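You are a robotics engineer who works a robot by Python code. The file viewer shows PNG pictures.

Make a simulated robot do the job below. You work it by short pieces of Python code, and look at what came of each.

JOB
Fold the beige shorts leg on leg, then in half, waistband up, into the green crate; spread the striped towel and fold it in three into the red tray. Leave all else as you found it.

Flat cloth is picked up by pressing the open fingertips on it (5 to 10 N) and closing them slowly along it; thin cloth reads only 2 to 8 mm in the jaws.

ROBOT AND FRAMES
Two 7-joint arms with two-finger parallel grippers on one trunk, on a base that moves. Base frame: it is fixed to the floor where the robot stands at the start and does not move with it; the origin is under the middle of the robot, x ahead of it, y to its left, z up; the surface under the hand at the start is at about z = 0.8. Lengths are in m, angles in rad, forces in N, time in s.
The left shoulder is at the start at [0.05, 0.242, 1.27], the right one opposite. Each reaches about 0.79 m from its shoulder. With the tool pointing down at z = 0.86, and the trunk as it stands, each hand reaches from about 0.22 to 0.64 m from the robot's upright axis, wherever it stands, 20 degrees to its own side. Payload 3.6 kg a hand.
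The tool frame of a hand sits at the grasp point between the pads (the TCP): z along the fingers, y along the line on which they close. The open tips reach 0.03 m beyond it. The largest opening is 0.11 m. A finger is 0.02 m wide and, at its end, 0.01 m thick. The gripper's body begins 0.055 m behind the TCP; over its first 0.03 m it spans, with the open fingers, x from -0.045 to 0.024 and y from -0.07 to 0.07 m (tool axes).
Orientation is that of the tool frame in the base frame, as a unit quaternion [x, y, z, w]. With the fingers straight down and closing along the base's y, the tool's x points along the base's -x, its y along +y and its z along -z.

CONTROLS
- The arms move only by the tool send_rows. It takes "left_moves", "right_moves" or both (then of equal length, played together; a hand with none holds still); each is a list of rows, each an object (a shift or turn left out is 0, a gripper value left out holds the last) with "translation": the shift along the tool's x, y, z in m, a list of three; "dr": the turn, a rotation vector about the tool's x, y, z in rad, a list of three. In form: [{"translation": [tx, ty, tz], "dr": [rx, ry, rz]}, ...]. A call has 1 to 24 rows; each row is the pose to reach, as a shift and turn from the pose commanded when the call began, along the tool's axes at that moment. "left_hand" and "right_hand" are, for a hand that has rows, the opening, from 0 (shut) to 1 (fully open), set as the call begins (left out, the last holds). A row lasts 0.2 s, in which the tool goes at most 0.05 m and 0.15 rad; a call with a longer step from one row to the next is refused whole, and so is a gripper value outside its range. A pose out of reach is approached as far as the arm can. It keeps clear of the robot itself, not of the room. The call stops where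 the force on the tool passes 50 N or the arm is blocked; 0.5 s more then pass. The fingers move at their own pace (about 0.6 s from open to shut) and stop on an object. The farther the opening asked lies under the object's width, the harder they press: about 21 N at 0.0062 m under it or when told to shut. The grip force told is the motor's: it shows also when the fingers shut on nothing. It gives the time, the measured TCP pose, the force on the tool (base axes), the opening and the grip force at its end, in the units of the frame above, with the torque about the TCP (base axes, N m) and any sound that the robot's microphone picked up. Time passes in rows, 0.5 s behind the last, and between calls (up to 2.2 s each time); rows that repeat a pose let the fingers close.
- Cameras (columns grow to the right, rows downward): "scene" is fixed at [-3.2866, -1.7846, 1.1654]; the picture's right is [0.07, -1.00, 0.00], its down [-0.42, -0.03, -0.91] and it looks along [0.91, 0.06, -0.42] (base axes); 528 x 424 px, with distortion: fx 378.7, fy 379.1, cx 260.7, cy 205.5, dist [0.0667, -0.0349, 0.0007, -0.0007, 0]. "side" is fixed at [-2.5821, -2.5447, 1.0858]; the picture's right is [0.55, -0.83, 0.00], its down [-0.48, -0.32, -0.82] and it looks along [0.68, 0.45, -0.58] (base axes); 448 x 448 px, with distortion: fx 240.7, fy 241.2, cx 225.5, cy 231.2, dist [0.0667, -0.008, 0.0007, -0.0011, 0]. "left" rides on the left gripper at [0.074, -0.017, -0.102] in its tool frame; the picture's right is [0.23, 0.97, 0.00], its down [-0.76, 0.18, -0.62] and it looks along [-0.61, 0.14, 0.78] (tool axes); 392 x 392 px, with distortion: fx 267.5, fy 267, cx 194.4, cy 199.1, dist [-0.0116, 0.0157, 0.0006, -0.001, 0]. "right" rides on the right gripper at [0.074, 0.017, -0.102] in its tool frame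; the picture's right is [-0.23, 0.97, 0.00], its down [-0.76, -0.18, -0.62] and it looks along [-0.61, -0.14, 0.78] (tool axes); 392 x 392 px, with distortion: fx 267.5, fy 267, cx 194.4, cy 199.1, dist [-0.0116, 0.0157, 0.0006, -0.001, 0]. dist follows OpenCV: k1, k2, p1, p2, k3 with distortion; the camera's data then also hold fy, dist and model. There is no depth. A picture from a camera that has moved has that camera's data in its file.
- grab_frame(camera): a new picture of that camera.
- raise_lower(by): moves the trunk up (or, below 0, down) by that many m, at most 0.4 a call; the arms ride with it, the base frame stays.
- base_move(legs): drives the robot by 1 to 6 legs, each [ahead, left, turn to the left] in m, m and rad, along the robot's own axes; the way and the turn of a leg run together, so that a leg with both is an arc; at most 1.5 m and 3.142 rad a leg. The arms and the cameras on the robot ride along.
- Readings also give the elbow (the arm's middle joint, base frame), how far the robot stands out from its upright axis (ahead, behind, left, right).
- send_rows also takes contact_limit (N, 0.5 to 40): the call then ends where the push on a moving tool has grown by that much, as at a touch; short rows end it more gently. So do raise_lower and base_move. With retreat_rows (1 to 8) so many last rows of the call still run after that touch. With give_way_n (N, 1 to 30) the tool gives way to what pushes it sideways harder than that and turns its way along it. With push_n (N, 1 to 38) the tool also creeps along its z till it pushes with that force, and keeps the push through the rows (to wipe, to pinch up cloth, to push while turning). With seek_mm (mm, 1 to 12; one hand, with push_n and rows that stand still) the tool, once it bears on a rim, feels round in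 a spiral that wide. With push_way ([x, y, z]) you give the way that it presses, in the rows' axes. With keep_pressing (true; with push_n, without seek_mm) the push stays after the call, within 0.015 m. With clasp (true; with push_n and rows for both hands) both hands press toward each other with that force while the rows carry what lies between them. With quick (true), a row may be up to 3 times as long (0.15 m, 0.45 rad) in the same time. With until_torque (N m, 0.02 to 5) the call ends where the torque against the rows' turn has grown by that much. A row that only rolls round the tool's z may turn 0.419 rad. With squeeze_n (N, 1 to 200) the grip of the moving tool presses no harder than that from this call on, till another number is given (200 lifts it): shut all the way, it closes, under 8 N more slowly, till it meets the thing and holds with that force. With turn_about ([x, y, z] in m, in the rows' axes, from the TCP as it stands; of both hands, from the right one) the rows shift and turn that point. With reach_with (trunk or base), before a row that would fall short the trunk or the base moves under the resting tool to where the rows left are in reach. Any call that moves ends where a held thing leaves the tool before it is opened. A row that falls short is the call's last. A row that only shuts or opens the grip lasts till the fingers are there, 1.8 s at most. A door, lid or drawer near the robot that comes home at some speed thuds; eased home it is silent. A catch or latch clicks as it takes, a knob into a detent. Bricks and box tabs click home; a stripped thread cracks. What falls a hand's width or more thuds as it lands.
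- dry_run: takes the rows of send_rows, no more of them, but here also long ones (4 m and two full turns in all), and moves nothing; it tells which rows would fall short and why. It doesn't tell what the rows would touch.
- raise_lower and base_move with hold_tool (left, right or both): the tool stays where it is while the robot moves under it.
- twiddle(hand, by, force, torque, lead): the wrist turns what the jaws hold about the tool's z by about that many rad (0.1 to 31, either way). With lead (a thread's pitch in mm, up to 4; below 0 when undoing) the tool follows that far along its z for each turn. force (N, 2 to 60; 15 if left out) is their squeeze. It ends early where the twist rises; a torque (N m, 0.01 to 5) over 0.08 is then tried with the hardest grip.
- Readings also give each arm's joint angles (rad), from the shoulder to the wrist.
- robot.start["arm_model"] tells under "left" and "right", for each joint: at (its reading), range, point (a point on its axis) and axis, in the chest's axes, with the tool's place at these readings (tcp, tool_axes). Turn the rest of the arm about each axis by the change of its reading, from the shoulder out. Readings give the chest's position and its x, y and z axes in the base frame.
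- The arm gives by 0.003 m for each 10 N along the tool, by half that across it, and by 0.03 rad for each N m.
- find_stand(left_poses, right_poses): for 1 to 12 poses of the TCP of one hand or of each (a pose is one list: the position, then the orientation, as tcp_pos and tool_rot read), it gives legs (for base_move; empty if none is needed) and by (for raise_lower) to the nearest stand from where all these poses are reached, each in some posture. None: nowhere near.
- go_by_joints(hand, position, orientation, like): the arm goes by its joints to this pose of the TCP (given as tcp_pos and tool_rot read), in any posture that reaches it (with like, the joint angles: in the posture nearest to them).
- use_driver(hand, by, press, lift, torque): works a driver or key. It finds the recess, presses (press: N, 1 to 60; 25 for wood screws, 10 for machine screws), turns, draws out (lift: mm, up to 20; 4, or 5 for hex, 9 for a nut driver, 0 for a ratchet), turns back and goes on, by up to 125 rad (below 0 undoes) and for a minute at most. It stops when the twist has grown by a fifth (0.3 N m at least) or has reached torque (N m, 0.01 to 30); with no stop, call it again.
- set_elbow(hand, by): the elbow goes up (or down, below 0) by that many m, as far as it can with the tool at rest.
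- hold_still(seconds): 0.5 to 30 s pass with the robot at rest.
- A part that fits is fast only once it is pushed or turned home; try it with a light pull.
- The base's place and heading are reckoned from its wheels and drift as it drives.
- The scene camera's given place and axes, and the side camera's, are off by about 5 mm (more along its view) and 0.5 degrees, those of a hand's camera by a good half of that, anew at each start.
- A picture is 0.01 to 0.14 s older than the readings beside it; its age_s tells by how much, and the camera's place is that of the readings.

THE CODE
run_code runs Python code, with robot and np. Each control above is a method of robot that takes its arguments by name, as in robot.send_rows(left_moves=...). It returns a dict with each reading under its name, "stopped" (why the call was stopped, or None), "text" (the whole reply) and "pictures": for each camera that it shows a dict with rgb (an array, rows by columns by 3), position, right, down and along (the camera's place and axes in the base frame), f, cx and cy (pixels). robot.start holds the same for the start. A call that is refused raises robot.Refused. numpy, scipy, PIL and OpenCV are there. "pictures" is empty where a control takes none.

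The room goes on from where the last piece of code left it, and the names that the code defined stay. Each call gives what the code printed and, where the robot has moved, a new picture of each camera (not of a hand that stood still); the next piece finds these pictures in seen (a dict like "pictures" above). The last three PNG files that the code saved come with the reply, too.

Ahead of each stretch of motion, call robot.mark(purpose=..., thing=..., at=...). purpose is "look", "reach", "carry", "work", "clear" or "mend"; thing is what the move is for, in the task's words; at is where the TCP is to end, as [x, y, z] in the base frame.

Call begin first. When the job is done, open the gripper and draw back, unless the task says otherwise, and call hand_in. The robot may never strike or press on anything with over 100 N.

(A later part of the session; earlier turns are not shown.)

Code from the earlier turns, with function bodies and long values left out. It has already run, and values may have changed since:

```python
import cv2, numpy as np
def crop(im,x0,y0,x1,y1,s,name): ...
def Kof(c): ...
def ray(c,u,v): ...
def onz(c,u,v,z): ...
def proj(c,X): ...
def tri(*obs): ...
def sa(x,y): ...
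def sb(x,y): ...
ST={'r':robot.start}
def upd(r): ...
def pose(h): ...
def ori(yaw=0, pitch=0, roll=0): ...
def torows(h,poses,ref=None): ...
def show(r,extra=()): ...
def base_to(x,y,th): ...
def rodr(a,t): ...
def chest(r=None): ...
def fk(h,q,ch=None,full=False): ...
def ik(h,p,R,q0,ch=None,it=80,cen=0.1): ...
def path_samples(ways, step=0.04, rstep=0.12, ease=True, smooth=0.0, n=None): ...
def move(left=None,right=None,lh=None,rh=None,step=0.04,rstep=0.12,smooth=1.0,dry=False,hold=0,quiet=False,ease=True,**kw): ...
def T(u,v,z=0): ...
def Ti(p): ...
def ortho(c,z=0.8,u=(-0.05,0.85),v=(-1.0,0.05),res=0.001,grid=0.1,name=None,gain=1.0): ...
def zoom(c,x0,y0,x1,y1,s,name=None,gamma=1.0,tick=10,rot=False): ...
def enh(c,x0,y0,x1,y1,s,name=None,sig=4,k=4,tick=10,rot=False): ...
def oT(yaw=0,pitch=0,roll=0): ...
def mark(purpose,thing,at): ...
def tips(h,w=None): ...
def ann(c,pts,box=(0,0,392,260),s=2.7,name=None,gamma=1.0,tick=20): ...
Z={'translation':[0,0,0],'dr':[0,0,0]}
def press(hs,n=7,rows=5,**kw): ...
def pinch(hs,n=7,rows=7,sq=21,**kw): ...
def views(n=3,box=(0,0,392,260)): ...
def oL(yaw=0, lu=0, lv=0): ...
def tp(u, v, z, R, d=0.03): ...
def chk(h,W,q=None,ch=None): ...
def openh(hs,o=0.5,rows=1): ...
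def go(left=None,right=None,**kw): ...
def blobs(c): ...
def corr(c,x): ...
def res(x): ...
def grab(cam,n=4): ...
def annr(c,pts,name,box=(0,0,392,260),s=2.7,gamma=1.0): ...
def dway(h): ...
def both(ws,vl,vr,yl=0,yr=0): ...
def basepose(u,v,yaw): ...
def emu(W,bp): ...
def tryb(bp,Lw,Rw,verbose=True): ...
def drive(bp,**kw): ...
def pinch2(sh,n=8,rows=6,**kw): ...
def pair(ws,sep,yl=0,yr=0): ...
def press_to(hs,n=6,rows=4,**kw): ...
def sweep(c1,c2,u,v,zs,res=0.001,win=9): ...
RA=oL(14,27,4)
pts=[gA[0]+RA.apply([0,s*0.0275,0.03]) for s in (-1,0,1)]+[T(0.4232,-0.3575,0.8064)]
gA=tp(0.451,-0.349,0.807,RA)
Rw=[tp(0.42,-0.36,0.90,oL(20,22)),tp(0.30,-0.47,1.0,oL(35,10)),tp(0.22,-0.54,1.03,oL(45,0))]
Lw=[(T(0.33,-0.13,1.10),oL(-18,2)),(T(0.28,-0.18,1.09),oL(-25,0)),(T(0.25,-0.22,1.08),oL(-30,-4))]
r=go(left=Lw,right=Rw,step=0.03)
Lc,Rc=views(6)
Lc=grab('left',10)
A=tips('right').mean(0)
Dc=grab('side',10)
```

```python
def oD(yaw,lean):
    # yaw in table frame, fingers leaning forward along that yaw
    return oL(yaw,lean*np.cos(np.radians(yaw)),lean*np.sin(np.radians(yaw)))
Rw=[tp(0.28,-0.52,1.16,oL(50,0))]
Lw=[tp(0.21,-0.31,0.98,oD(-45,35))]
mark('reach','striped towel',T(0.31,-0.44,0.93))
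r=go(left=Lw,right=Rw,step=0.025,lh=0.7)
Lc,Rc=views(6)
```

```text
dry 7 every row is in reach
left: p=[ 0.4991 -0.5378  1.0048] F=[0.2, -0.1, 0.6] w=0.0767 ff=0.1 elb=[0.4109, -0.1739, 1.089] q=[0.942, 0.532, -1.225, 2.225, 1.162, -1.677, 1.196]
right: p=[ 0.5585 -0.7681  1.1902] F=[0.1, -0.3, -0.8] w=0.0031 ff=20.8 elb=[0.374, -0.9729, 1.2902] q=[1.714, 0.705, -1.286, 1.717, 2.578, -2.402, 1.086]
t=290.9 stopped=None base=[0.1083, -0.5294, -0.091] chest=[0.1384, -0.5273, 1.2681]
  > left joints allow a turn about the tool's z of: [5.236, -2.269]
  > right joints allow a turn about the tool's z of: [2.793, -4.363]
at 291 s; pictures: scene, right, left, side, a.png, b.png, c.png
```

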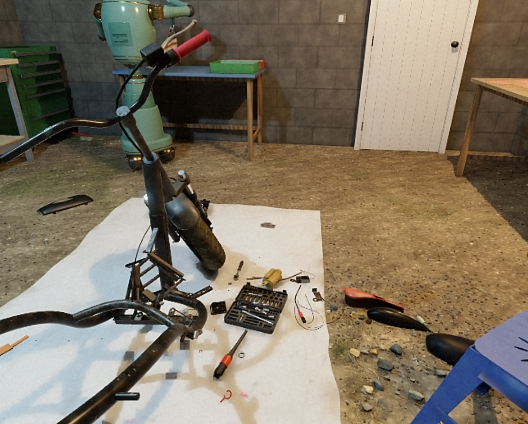

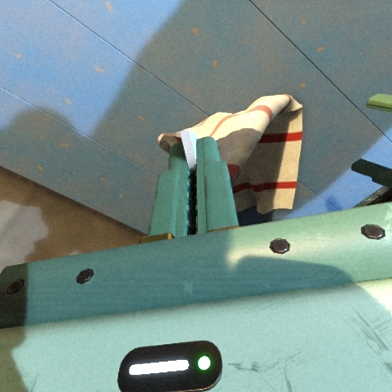

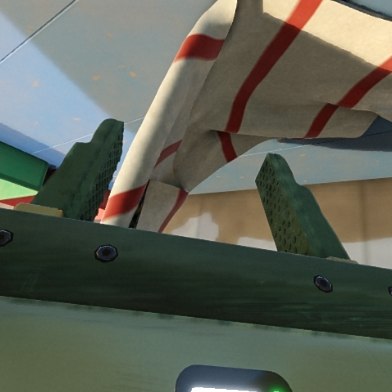

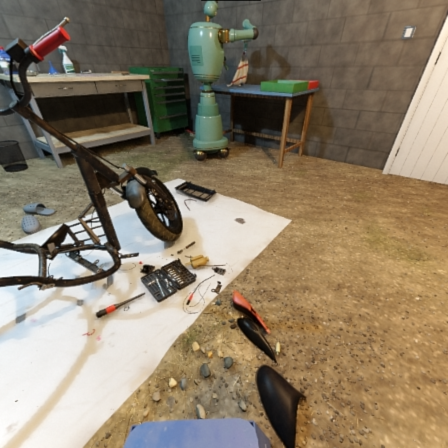

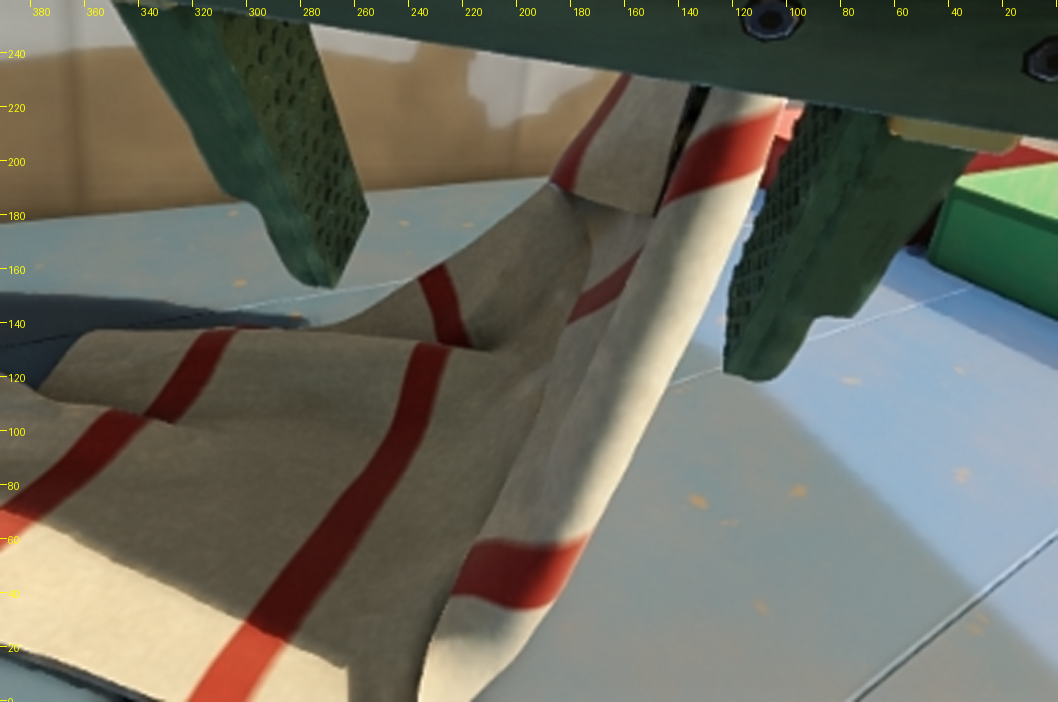

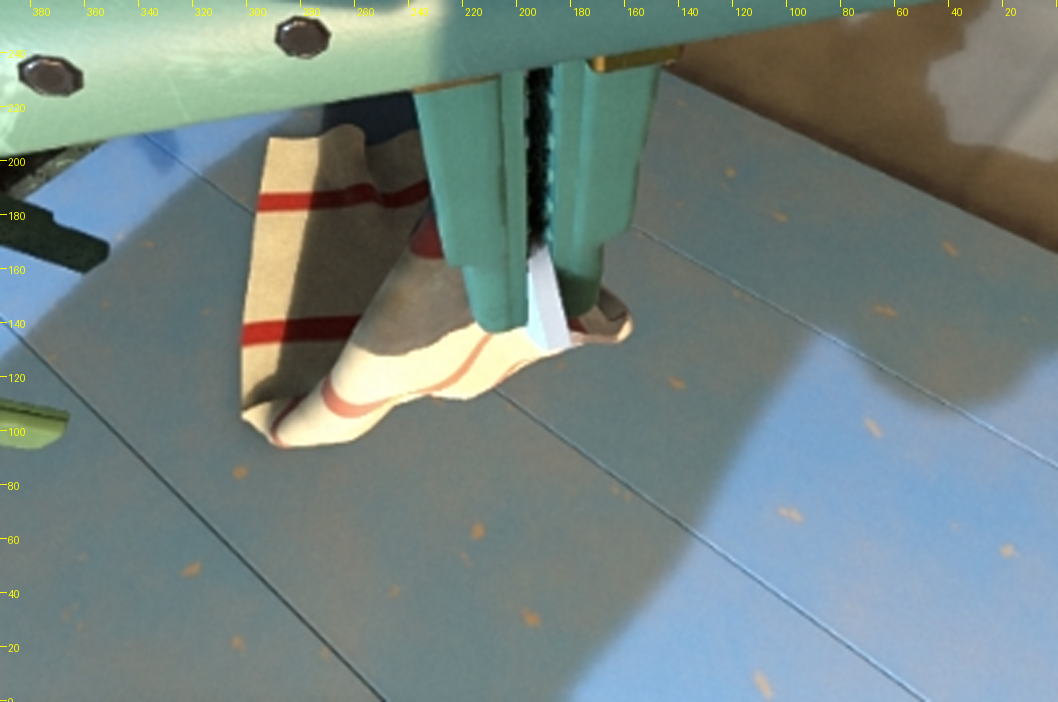

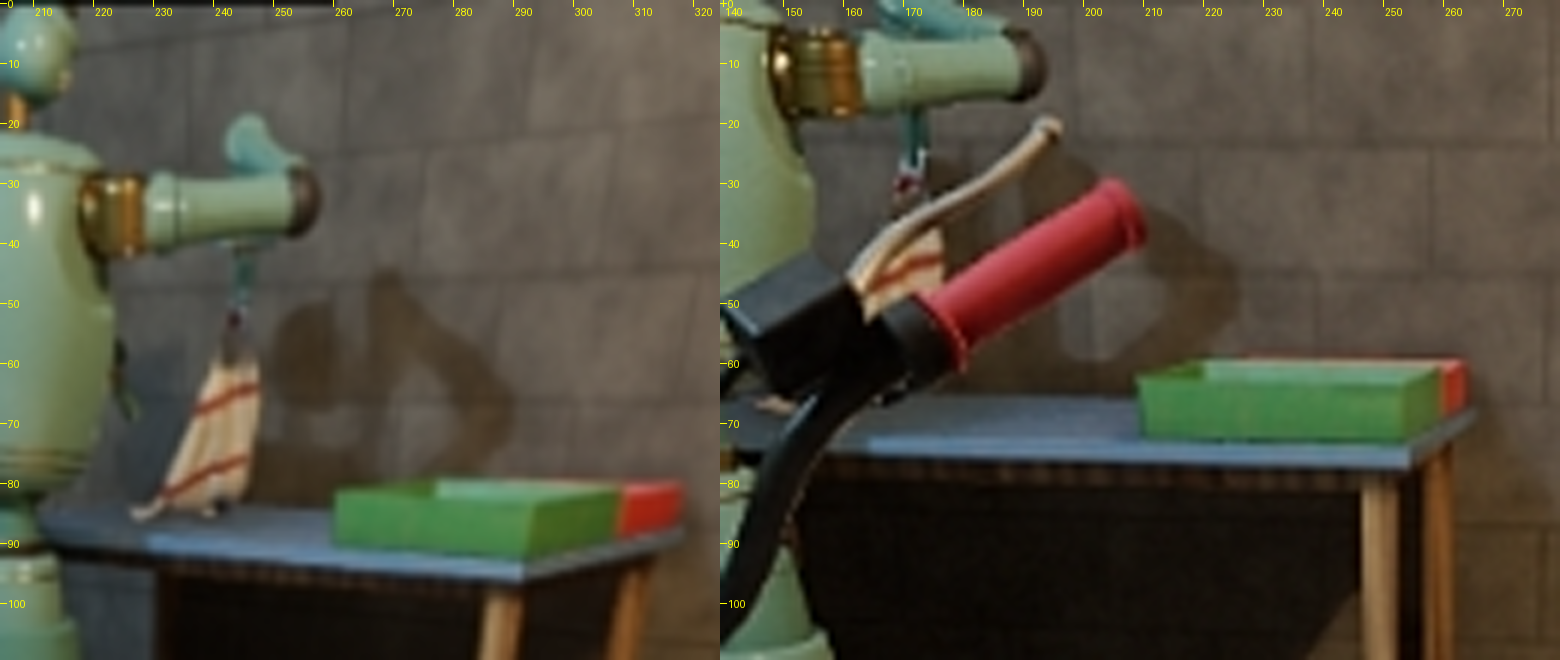

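```python
A=tips('right').mean(0)
o,d=ray(Lc,149,180)
for s in np.arange(0.2,0.42,0.03):
    p=o+d*s;print(round(s,2),Ti(p),np.linalg.norm(p-A))
print('D',Ti(onz(Rc,291,208,0.803)),Ti(onz(Rc,301,105,0.803)),Ti(onz(Rc,294,185,0.803)),Ti(onz(Rc,301,135,0.803)))
Sc=grab('scene',4);Dc=grab('side',4)
for x,y in [(354,149),(446,153),(300,144),(270,142)]: print('scene',Ti(onz(Sc,x,y,0)))
for x,y in [(383,173),(445,183),(330,161)]: print('side',Ti(onz(Dc,x,y,0)))
print(Ti(tri((Sc,354,149),(Dc,383,173))[0]), Ti(tri((Sc,342,18),(Dc,408,32))[0]))
for x,y in [(250,160),(260,144)]: print('legs scene',Ti(onz(Sc,x,y,0)))
ortho(Rc,z=0.803,u=(0.1,0.70),v=(-0.65,0),res=0.0007,grid=0.05,name='a.png',gain=1.2)
zoom(Lc,100,120,260,240,8,'b.png',gamma=0.7,rot=True)
print(ST['r']['text'][-900:])
```

```text
0.2 [ 0.2346 -0.3637  0.9818] 0.24193199235433166
0.23 [ 0.254  -0.3842  0.9716] 0.23428042120849693
0.26 [ 0.2735 -0.4046  0.9614] 0.23031183773033698
0.29 [ 0.2929 -0.4251  0.9513] 0.23021678791048117
0.32 [ 0.3124 -0.4455  0.9411] 0.23399999203614053
0.35 [ 0.3318 -0.466   0.9309] 0.24147923950105551
0.38 [ 0.3513 -0.4864  0.9207] 0.2523260786107978
0.41 [ 0.3707 -0.5069  0.9106] 0.26612906039024914
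D [ 0.4194 -0.13    0.803 ] [ 0.2407 -0.3075  0.803 ] [ 0.3694 -0.1773  0.803 ] [ 0.2799 -0.2606  0.803 ]
scene [ 0.6465 -2.252   0.    ]
scene [ 0.6356 -3.1701  0.    ]
scene [ 0.7554 -1.6639  0.    ]
scene [ 0.7845 -1.3174  0.    ]
side [ 0.5645 -2.2955  0.    ]
side [ 0.6241 -2.8353  0.    ]
side [ 0.6155 -1.6807  0.    ]
[ 0.7968 -2.2694 -0.0603] [ 0.7945 -2.0098  1.2439]
legs scene [ 0.0917 -1.2167  0.    ]
legs scene [ 0.6823 -1.2178  0.    ]

left_wrist_torque: [0.05, 0.04, -0.02]
left_grip_width: 0.0767
left_finger_force: 0.1
left_joint angles: [0.942, 0.532, -1.225, 2.225, 1.162, -1.677, 1.196]
left_elbow: [0.4109, -0.1739, 1.089]
right_tcp_pos: [0.5585, -0.7681, 1.1902]
right_tool_rot: [-0.375, 0.927, 0.002, 0.0]
right_ft_force: [0.1, -0.3, -0.8]
right_wrist_torque: [0.03, 0.0, -0.05]
right_grip_width: 0.0031
right_finger_force: 20.8
right_joint angles: [1.714, 0.705, -1.286, 1.717, 2.578, -2.402, 1.086]
right_elbow: [0.374, -0.9729, 1.2902]
left joints allow a turn about the tool's z of: [5.236, -2.269]
right joints allow a turn about the tool's z of: [2.793, -4.363]
trunk travel left (down, up): [-0.382, 0.382]
robot x, y, heading: [0.1083, -0.5294, -0.091]
stands out: [0.53, 0.3, 0.44, 0.5]
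chest position: [0.1384, -0.5273, 1.2681]
chest axes: [[0.9924, -0.0886, -0.0849], [0.089, 0.996, 0.0], [0.0846, -0.0076, 0.9964]]
at 291 s; pictures: a.png, b.png
```

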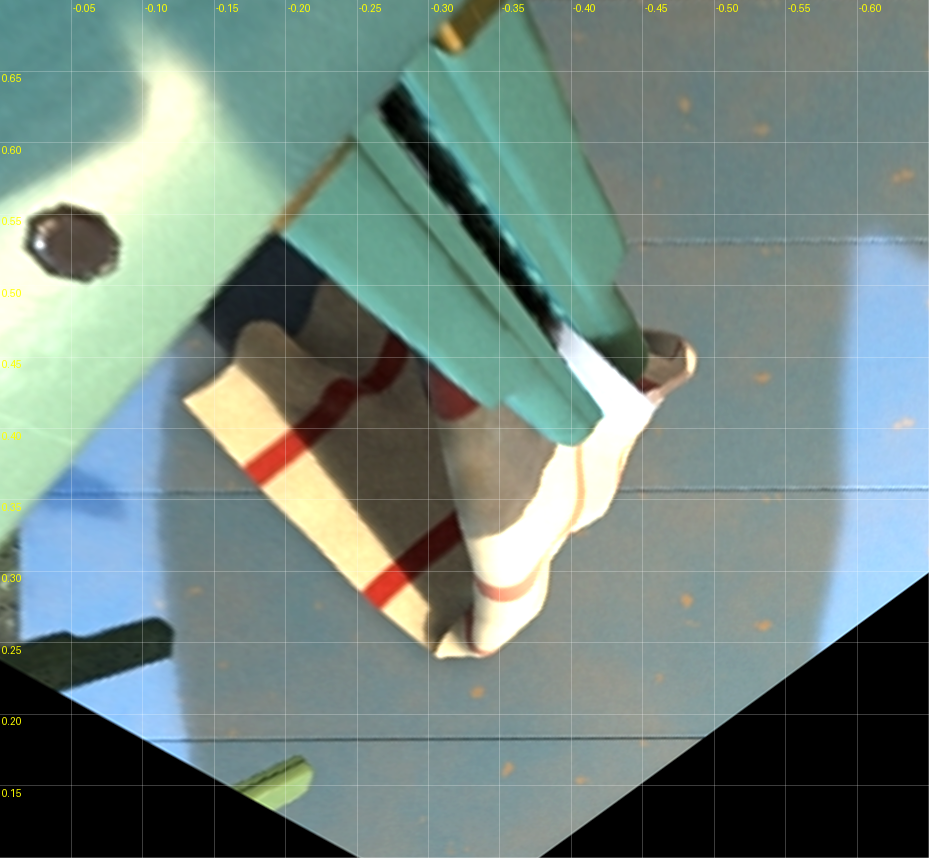

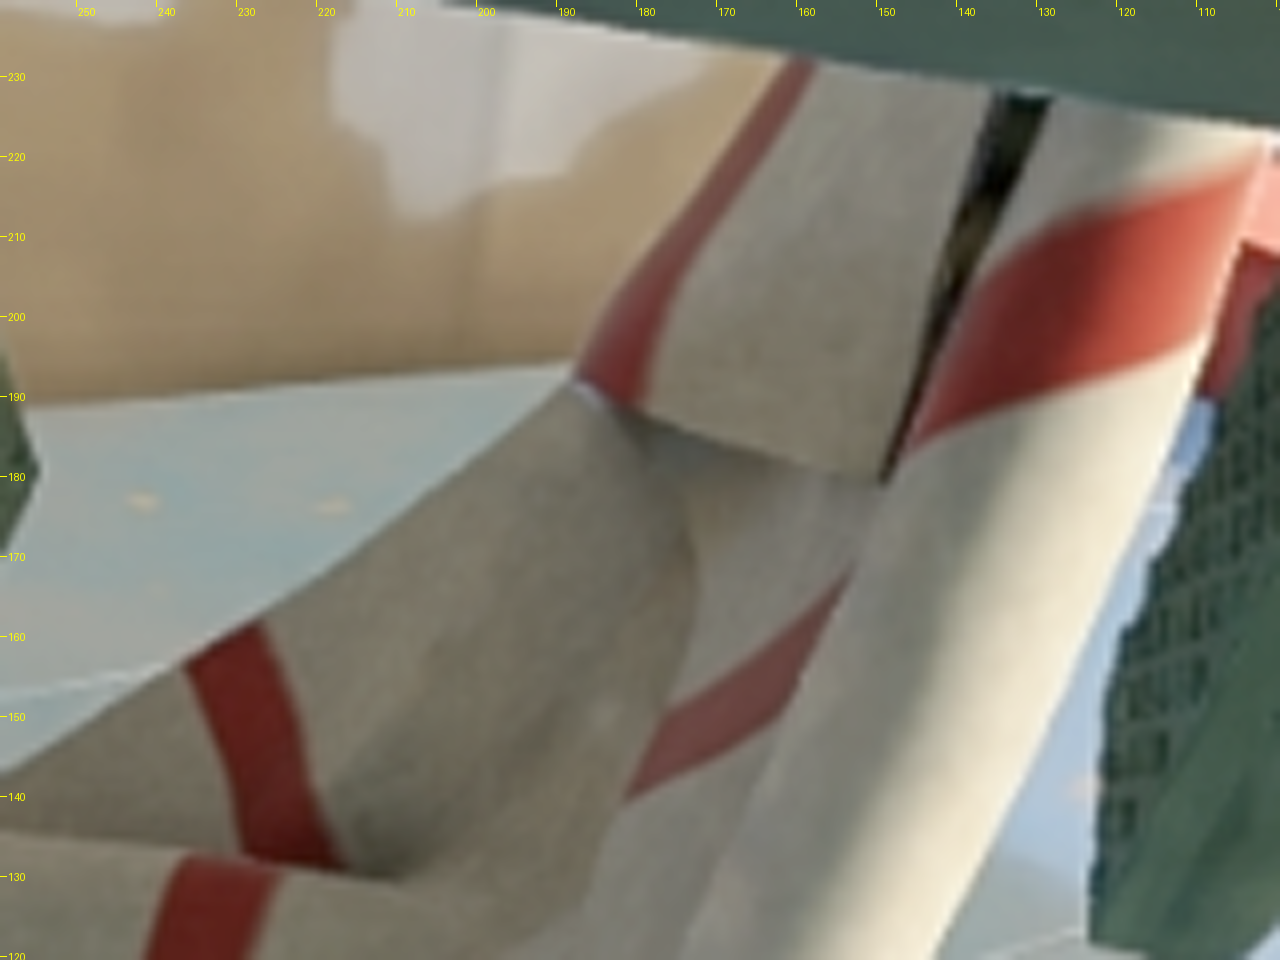

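```python
for p,R in [((0.16,-0.60,1.27),oD(50,25)),((0.18,-0.62,1.30),oD(50,35)),((0.14,-0.62,1.25),oD(50,15))]:
    W=[tp(*p,R)];move(right=W,dry=True);chk('right',W)
```

```text
dry 6 every row is in reach
right [ 0.152 -0.61   1.297] [ 2.06  1.35 -1.24  2.17  2.74 -2.04  0.79] err 0.0 mg 0.12 [-0.05 -0.86  1.31]
dry 7 every row is in reach
right [ 0.169 -0.633  1.325] [ 1.83  1.4  -0.96  2.08  2.7  -1.96  0.63] err 0.0 mg 0.16 [-0.07 -0.87  1.3 ]
dry 6 every row is in reach
right [ 0.135 -0.626  1.279] [ 2.27  1.34 -1.5   2.19  2.84 -2.19  0.87] err 0.0021 mg 0.02 [-0.06 -0.86  1.33]
at 291 s; pictures: scene, side
```

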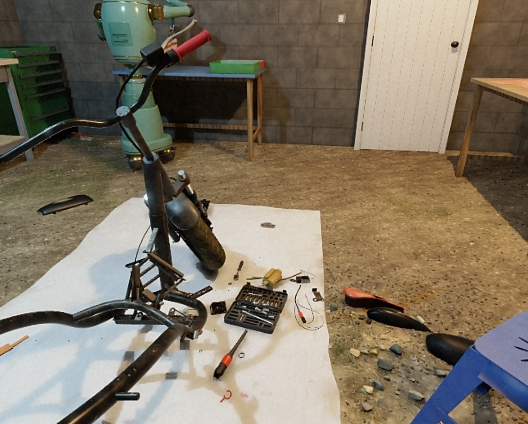

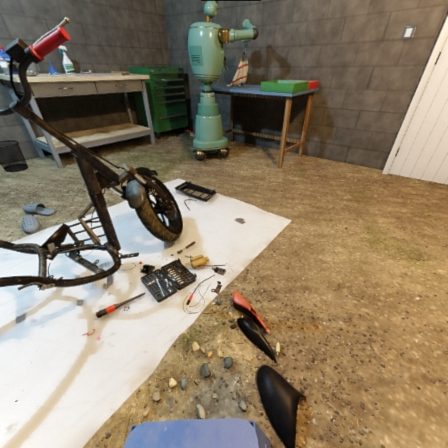

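```python
Rw=[tp(0.17,-0.63,1.24,oD(55,22))]
Lw=[(T(0.24,-0.27,1.07),oL(-25,0))]
mark('reach','striped towel',T(0.40,-0.36,0.83))
r=go(left=Lw,right=Rw,step=0.022)
Lc,Rc=views(8)
ortho(Lc,z=0.805,u=(0.15,0.70),v=(-0.7,0),res=0.0006,grid=0.05,name='d.png',gain=1.3)
```

```text
dry 10 every row is in reach
left: p=[ 0.5435 -0.5144  1.0702] F=[0.1, -0.2, 0.5] w=0.0767 ff=0.1 elb=[0.484, -0.234, 1.2207] q=[1.485, 0.354, -1.384, 1.759, 2.173, -2.14, 1.674]
right: p=[ 0.4318 -0.8747  1.2673] F=[0.2, -0.5, -1.1] w=0.0031 ff=20.9 elb=[0.197, -1.077, 1.2809] q=[1.597, 1.36, -0.843, 2.124, 2.747, -2.178, 0.688]
t=293.8 stopped=None base=[0.1083, -0.5294, -0.091] chest=[0.1387, -0.5275, 1.2677]
  > left joints allow a turn about the tool's z of: [5.061, -2.269]
  > right joints allow a turn about the tool's z of: [2.443, -3.84]
at 296 s; pictures: scene, right, left, side, b.png, c.png, d.png
```

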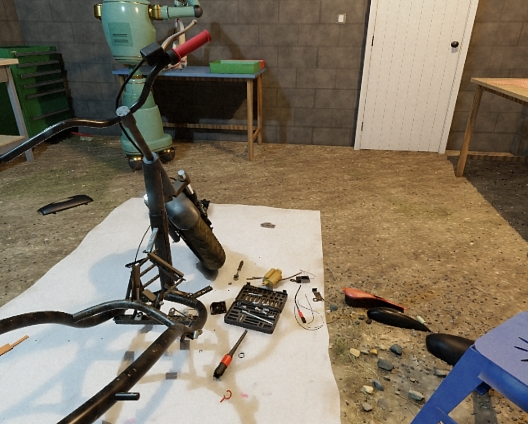

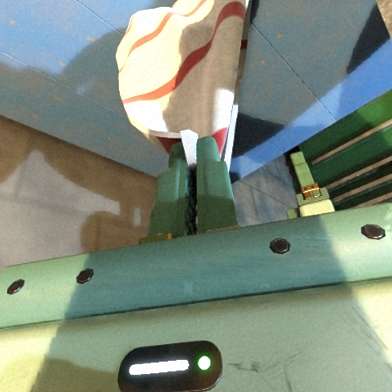

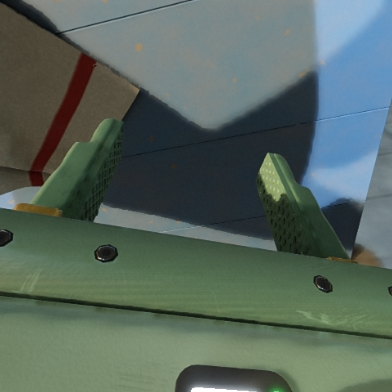

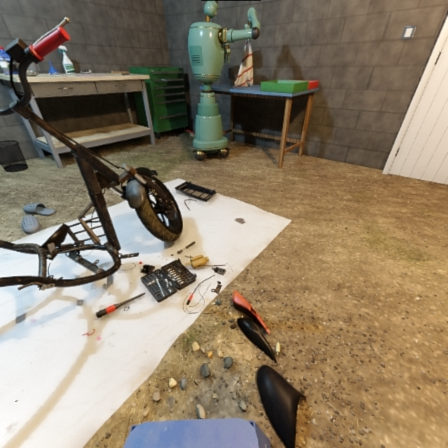

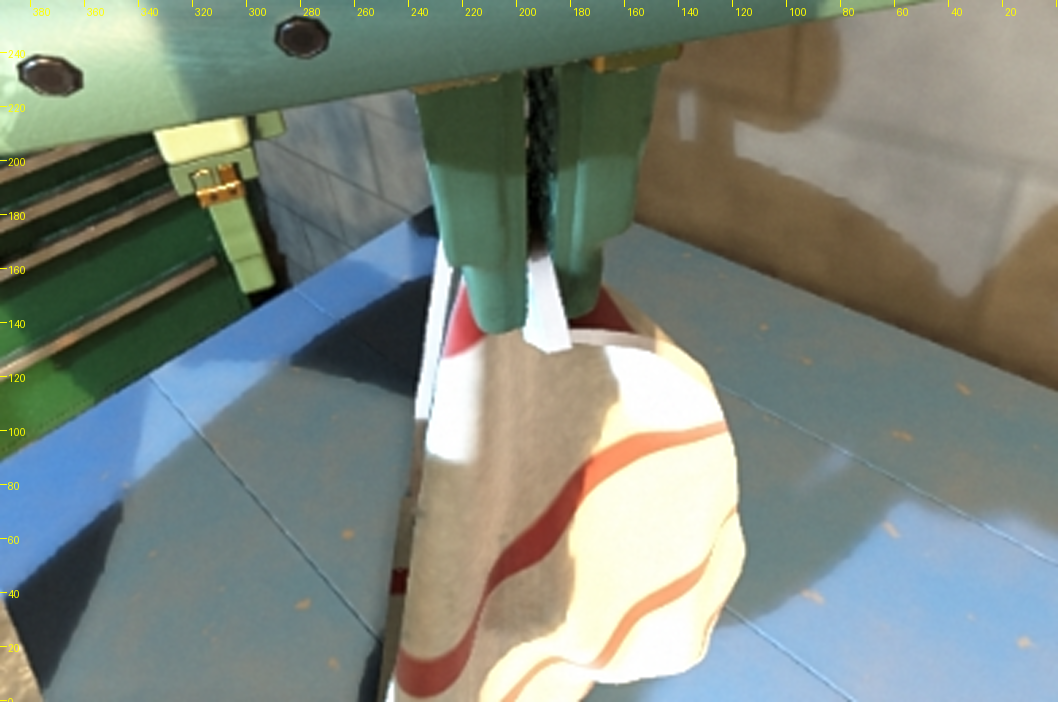

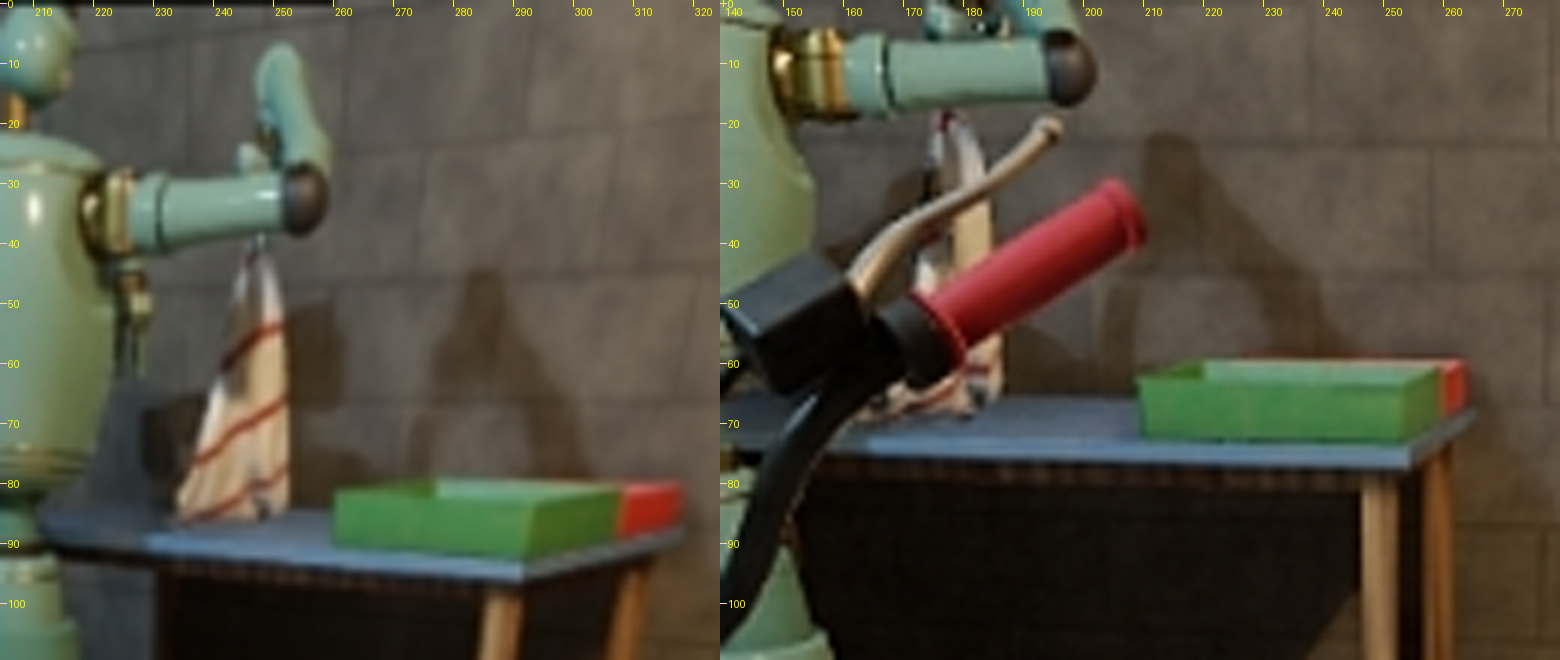

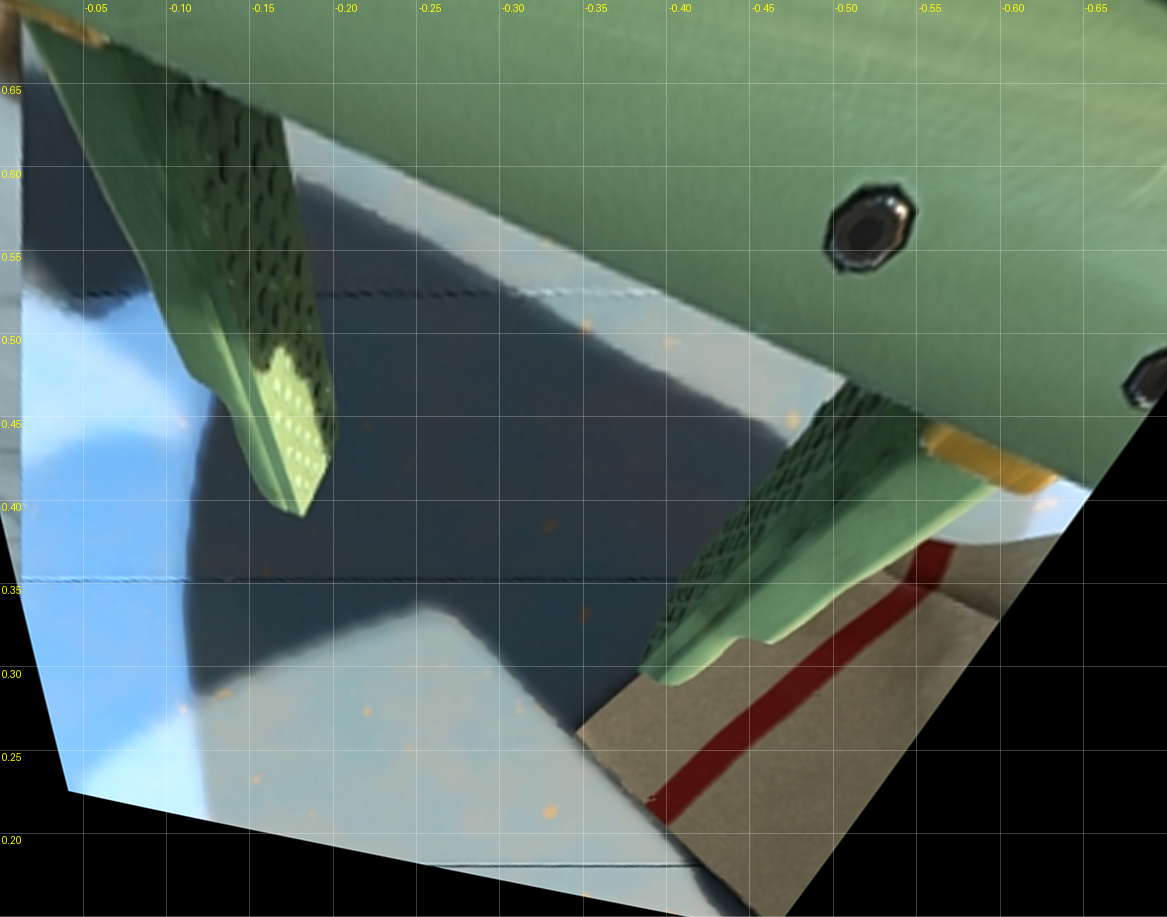

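```python
Lw=[(T(0.35,-0.44,0.99),oD(-45,5))]
r=go(left=Lw)
Lc=grab('left',8)
zoom(Lc,0,0,392,260,3,'a.png',gamma=0.7,rot=True,tick=20)
ortho(Lc,z=0.805,u=(0.2,0.55),v=(-0.72,-0.3),res=0.0005,grid=0.05,name='b.png',gain=1.3)
```

```text
dry 7 every row is in reach
left: p=[ 0.6354 -0.6927  0.99  ] F=[0.0, 0.2, 0.4] w=0.0767 ff=0.1 elb=[0.4341, -0.4642, 1.216] q=[1.47, -0.412, -1.543, 0.44, 1.892, -1.639, 0.555]
right: p=[ 0.4321 -0.8749  1.2672] F=[-0.1, -0.3, -0.8] w=0.0031 ff=21.4 elb=[0.197, -1.077, 1.2809] q=[1.597, 1.36, -0.843, 2.124, 2.747, -2.18, 0.689]
t=298.0 stopped=None base=[0.1083, -0.5294, -0.091] chest=[0.1388, -0.5277, 1.2677]
  > left joints allow a turn about the tool's z of: [0.0, 0.0]
at 298 s; pictures: scene, left, side, a.png, b.png
```

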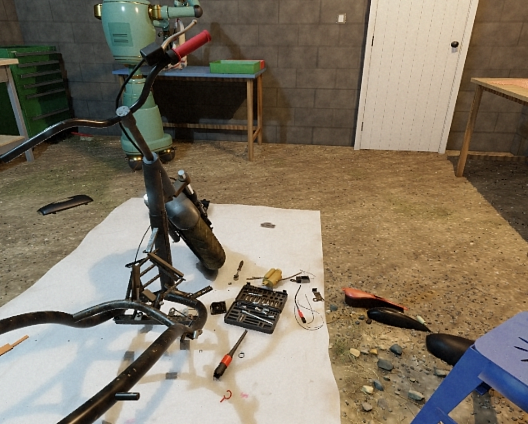

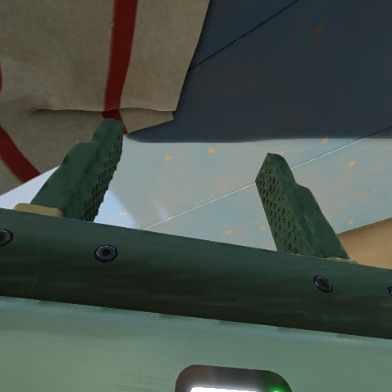

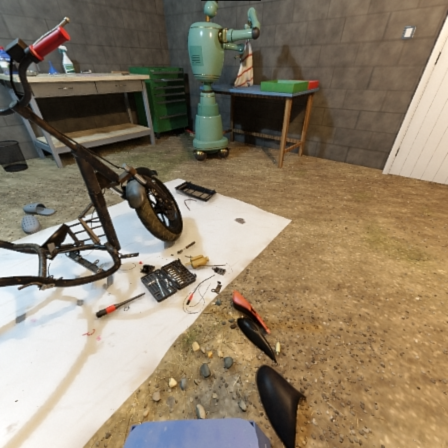

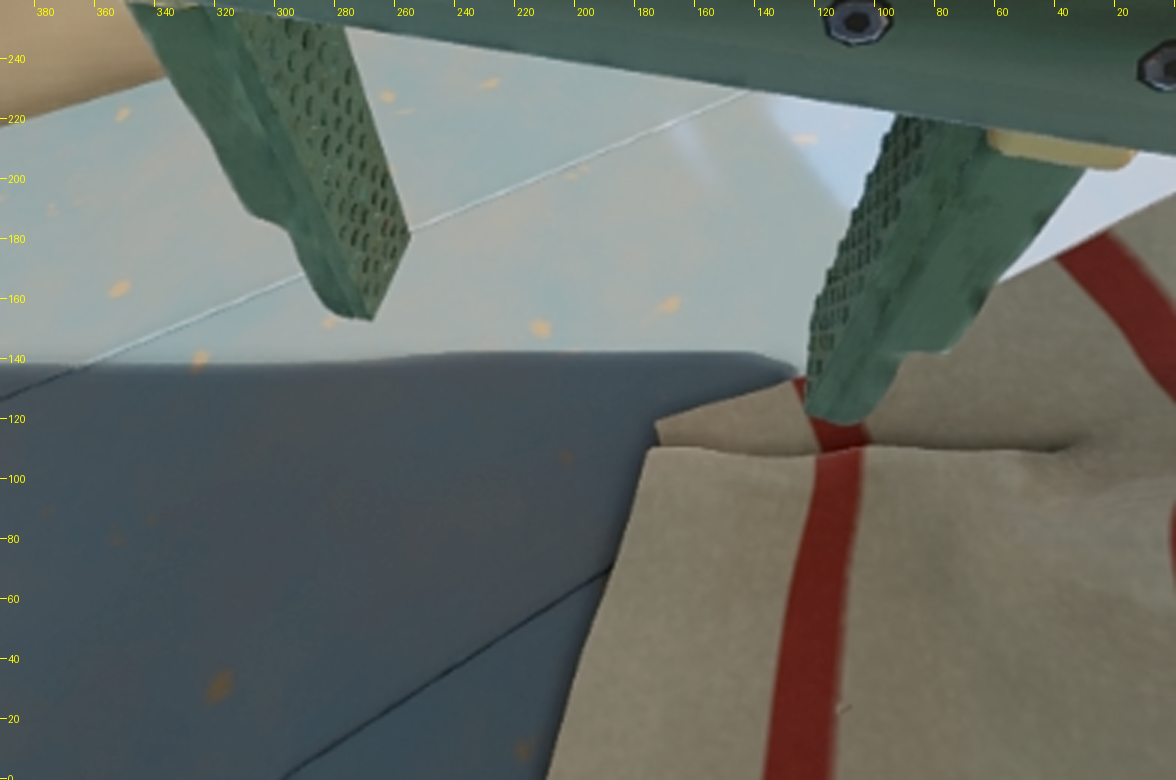

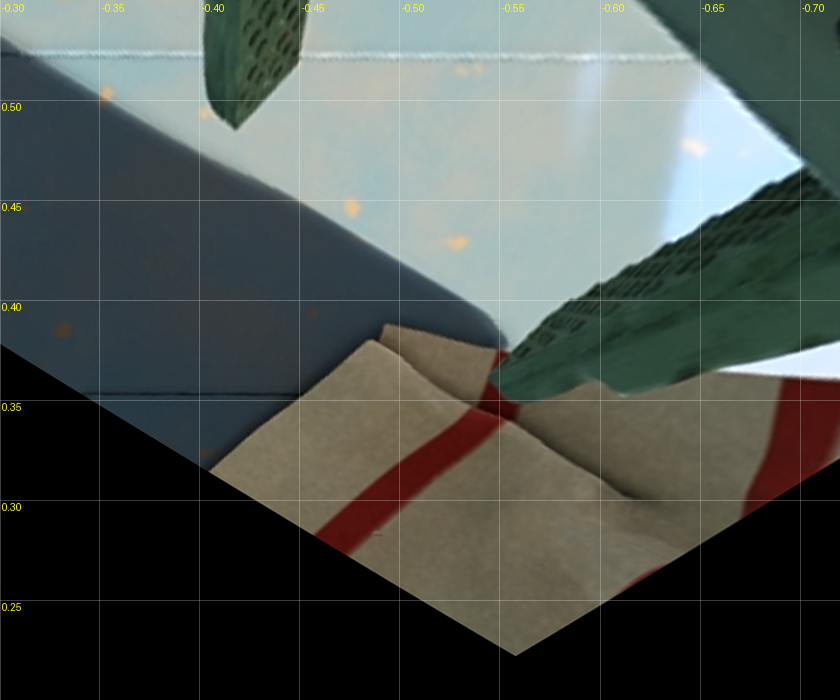

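```python
bp=basepose(-0.205,-0.55,0)
RD=oL(-104,-3,-14)
gD=tp(0.385,-0.52,0.806,RD)
tryb(bp,[pose('left'),(gD[0]+[0,0,0.06],RD),gD],[pose('right')]*3)
for z in (0.80,0.805,0.82,0.83,0.84): print(z,Ti(onz(Lc,173,119,z)),Ti(onz(Lc,127,133,z)),Ti(onz(Lc,175,110,z)),Ti(onz(Lc,140,108,z)))
```

```text
dry 17 left hand would fall short: row 15, 16, 17 (row 15: the arm is stretched; short by 0.006 m and 0.035 rad; the last pose is in reach with the trunk moved by -0.15 m; with reach_with the robot looks for a place from which the rows are in reach)
left [ 0.399 -0.286  0.835] [ 1.21 -0.25 -1.05  0.05  1.55 -1.36 -1.22] err 0.0257 mg 0.02 [ 0.13 -0.18  1.15]
right [ 0.178 -0.415  1.267] [ 2.02  0.73 -1.34  2.13  2.42 -1.78  1.07] err 0.0 mg 0.38 [ 0.1  -0.75  1.36]
0.8 [ 0.3902 -0.4945  0.8   ] [ 0.3766 -0.5523  0.8   ] [ 0.3824 -0.4864  0.8   ] [ 0.3602 -0.5187  0.8   ]
0.805 [ 0.3883 -0.4927  0.805 ] [ 0.375  -0.5495  0.805 ] [ 0.3806 -0.4848  0.805 ] [ 0.3589 -0.5165  0.805 ]
0.82 [ 0.3827 -0.4875  0.82  ] [ 0.3701 -0.5412  0.82  ] [ 0.3754 -0.4799  0.82  ] [ 0.3548 -0.51    0.82  ]
0.83 [ 0.3789 -0.484   0.83  ] [ 0.3668 -0.5357  0.83  ] [ 0.3719 -0.4767  0.83  ] [ 0.3521 -0.5056  0.83  ]
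0.84 [ 0.3752 -0.4804  0.84  ] [ 0.3635 -0.5301  0.84  ] [ 0.3685 -0.4734  0.84  ] [ 0.3494 -0.5012  0.84  ]
at 298 s; pictures: scene, side
```

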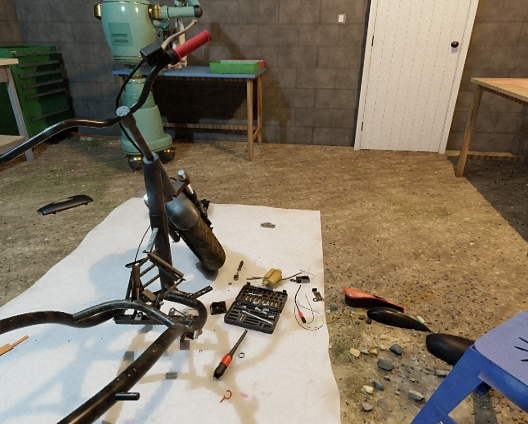

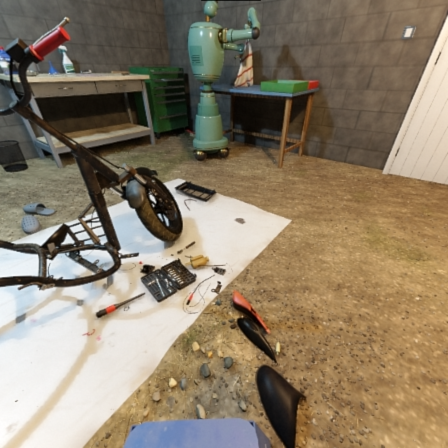

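```python
bp=basepose(-0.175,-0.56,0)
RD=oL(-104,-2,-16)
gD=tp(0.383,-0.52,0.800,RD)
tryb(bp,[pose('left'),(gD[0]+[0,0,0.06],RD),gD],[pose('right')]*3)
bp=basepose(-0.178,-0.56,-4)
tryb(bp,[pose('left'),(gD[0]+[0,0,0.06],RD),gD],[pose('right')]*3)
```

```text
dry 18 every row is in reach
left [ 0.367 -0.275  0.829] [ 1.09 -0.01 -1.17  0.53  1.62 -1.4  -0.99] err 0.0 mg 0.39 [ 0.13 -0.11  1.11]
right [ 0.148 -0.405  1.267] [ 2.06  0.71 -1.33  2.22  2.44 -1.75  1.16] err 0.0 mg 0.3 [ 0.09 -0.74  1.37]
dry 19 every row is in reach
left [ 0.364 -0.236  0.829] [ 1.06  0.14 -1.18  0.73  1.63 -1.41 -0.87] err 0.0 mg 0.54 [ 0.12 -0.06  1.1 ]
right [ 0.156 -0.381  1.267] [ 2.03  0.63 -1.32  2.15  2.41 -1.75  1.11] err 0.0 mg 0.36 [ 0.11 -0.72  1.37]
at 298 s; pictures: scene, side
```

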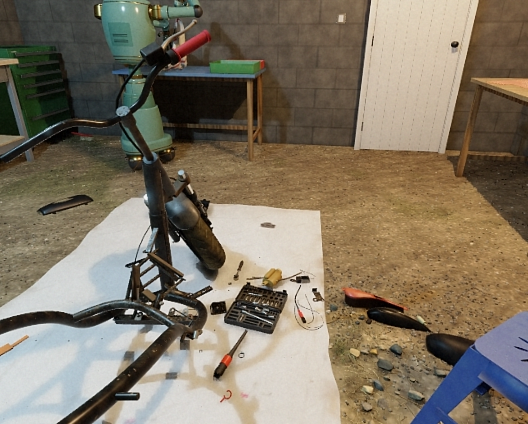

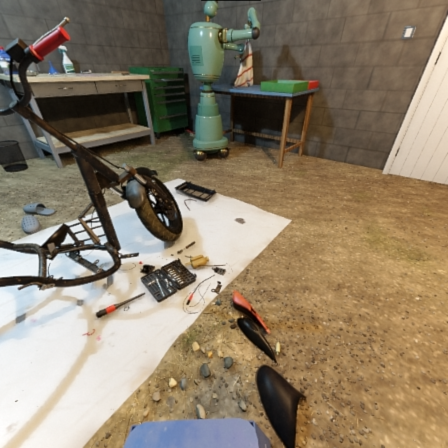

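```python
mark('reach','striped towel',gD[0])
r=drive(basepose(-0.175,-0.56,0),hold_tool='both')
pre=tp(0.385,-0.508,0.862,RD)
r=go(left=[pre],lh=0.42)
Lc=grab('left',8)
pts=[gD[0]+RD.apply([0,s*0.023,0.03]) for s in (-1,0,1)]+[T(0.3883,-0.4927,0.805)]
annr(Lc,pts,'a.png',box=(0,0,392,260),s=3,gamma=0.7)
ortho(Lc,z=0.805,u=(0.28,0.48),v=(-0.66,-0.42),res=0.0003,grid=0.02,name='b.png',gain=1.3)
TL3=Lc
```

```text
left: p=[ 0.6353 -0.6928  0.99  ] F=[0.0, 0.2, 0.4] w=0.0767 ff=0.0 elb=[0.434, -0.4629, 1.216] q=[1.47, -0.412, -1.541, 0.442, 1.892, -1.637, 0.555]
right: p=[ 0.432  -0.8749  1.2672] F=[-0.1, -0.3, -0.7] w=0.0031 ff=20.6 elb=[0.197, -1.077, 1.2809] q=[1.597, 1.358, -0.843, 2.124, 2.745, -2.18, 0.689]
t=298.8 stopped=None base=[0.1083, -0.5294, -0.091] chest=[0.1387, -0.5277, 1.2677]
  > cut short: leg 1
base in table [-0.1921 -0.3281] 0.48608406430950885
dry 10 left hand would fall short: row 2, 3, 4, 5, 6, 7, 8, 9, 10 (row 2: joint 2 at its end (1 is at the shoulder); short by 0.015 m and 0.122 rad; the last pose is in reach with the trunk moved by -0.25 m; with reach_with the robot looks for a place from which the rows are in reach)
Traceback (most recent call last):
  File "code105", line 4, in <module>
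    r=go(left=[pre],lh=0.42)
  File "code23", line 5, in go
    if 'every row is in reach' not in r['text']: raise Exception('not in reach')
                                                 ^^^^^^^^^^^^^^^^^^^^^^^^^^^^^^^
Exception: not in reach
at 299 s; pictures: scene, side
```

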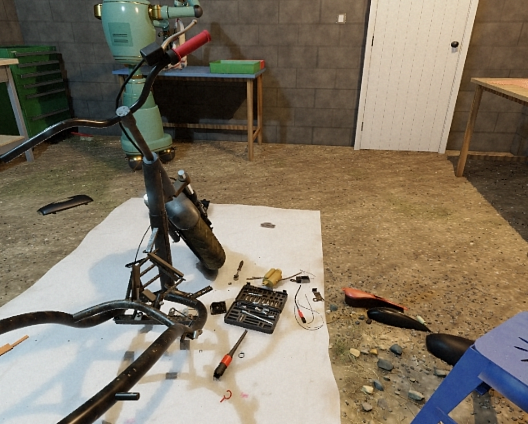

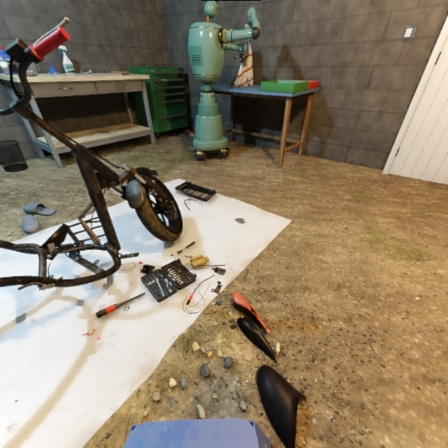

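```python
print(ST['r']['text'][:1500])
```

```text
clock: 298.8
left_tcp_pos: [0.6353, -0.6928, 0.99]
left_tool_rot: [0.428, 0.903, -0.021, 0.04]
left_ft_force: [0.0, 0.2, 0.4]
left_wrist_torque: [-0.04, 0.0, -0.02]
left_grip_width: 0.0767
left_finger_force: 0.0
left_joint angles: [1.47, -0.412, -1.541, 0.442, 1.892, -1.637, 0.555]
left_elbow: [0.434, -0.4629, 1.216]
right_tcp_pos: [0.432, -0.8749, 1.2672]
right_tool_rot: [-0.413, 0.89, 0.079, 0.175]
right_ft_force: [-0.1, -0.3, -0.7]
right_wrist_torque: [0.02, -0.01, -0.05]
right_grip_width: 0.0031
right_finger_force: 20.6
right_joint angles: [1.597, 1.358, -0.843, 2.124, 2.745, -2.18, 0.689]
right_elbow: [0.197, -1.077, 1.2809]
trunk travel left (down, up): [-0.381, 0.382]
robot x, y, heading: [0.1083, -0.5294, -0.091]
stands out: [0.6, 0.3, 0.31, 0.61]
chest position: [0.1387, -0.5277, 1.2677]
chest axes: [[0.9924, -0.0886, -0.0851], [0.089, 0.996, 0.0003], [0.0847, -0.0079, 0.9964]]
cut short: leg 1
at 299 s; pictures: none, as the robot has not moved
```

```python
mark('reach','striped towel',gD[0])
r=go(left=[tp(0.355,-0.265,0.905,RD)],lh=0.42)
r=drive(basepose(-0.175,-0.56,0),hold_tool='right')
print(Ti(tips('left').mean(0)),Ti(tips('right').mean(0)))
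Lc=grab('left',8)
pts=[gD[0]+RD.apply([0,s*0.023,0.03]) for s in (-1,0,1)]+[T(0.3883,-0.4927,0.805)]
annr(Lc,pts,'a.png',box=(0,0,392,260),s=3,gamma=0.7)
ortho(Lc,z=0.805,u=(0.28,0.48),v=(-0.66,-0.42),res=0.0003,grid=0.02,name='b.png',gain=1.3)
TL3=Lc
```

```text
dry 10 every row is in reach
left: p=[ 0.6609 -0.5134  0.9338] F=[0.0, -0.1, 0.7] w=0.0465 ff=0.0 elb=[0.471, -0.257, 1.156] q=[1.271, 0.276, -1.381, 1.091, 1.89, -1.548, -0.616]
right: p=[ 0.432  -0.8749  1.2672] F=[0.1, -0.3, -1.0] w=0.0031 ff=21.0 elb=[0.197, -1.077, 1.2809] q=[1.595, 1.36, -0.843, 2.124, 2.745, -2.178, 0.689]
t=301.3 stopped=None base=[0.1083, -0.5294, -0.091] chest=[0.1386, -0.5276, 1.2679]
  > left joints allow a turn about the tool's z of: [2.443, -4.014]
left: p=[ 0.6548 -0.7507  0.9339] F=[0.3, 0.1, 0.5] w=0.0465 ff=0.0 elb=[0.467, -0.4929, 1.1558] q=[1.271, 0.276, -1.381, 1.091, 1.89, -1.548, -0.613]
right: p=[ 0.4312 -0.8751  1.2672] F=[0.1, -0.2, -1.1] w=0.0031 ff=20.5 elb=[0.3671, -1.1939, 1.3281] q=[1.836, 0.644, -1.082, 2.217, 2.489, -2.016, 1.354]
t=306.8 stopped=None base=[0.1046, -0.7548, -0.106] chest=[0.1324, -0.759, 1.268]
base in table [-0.1734 -0.5528] -0.37335262838672595
[ 0.3726 -0.5022  0.9051] [ 0.17   -0.6308  1.2394]
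at 308 s; pictures: scene, left, side, a.png, b.png
```

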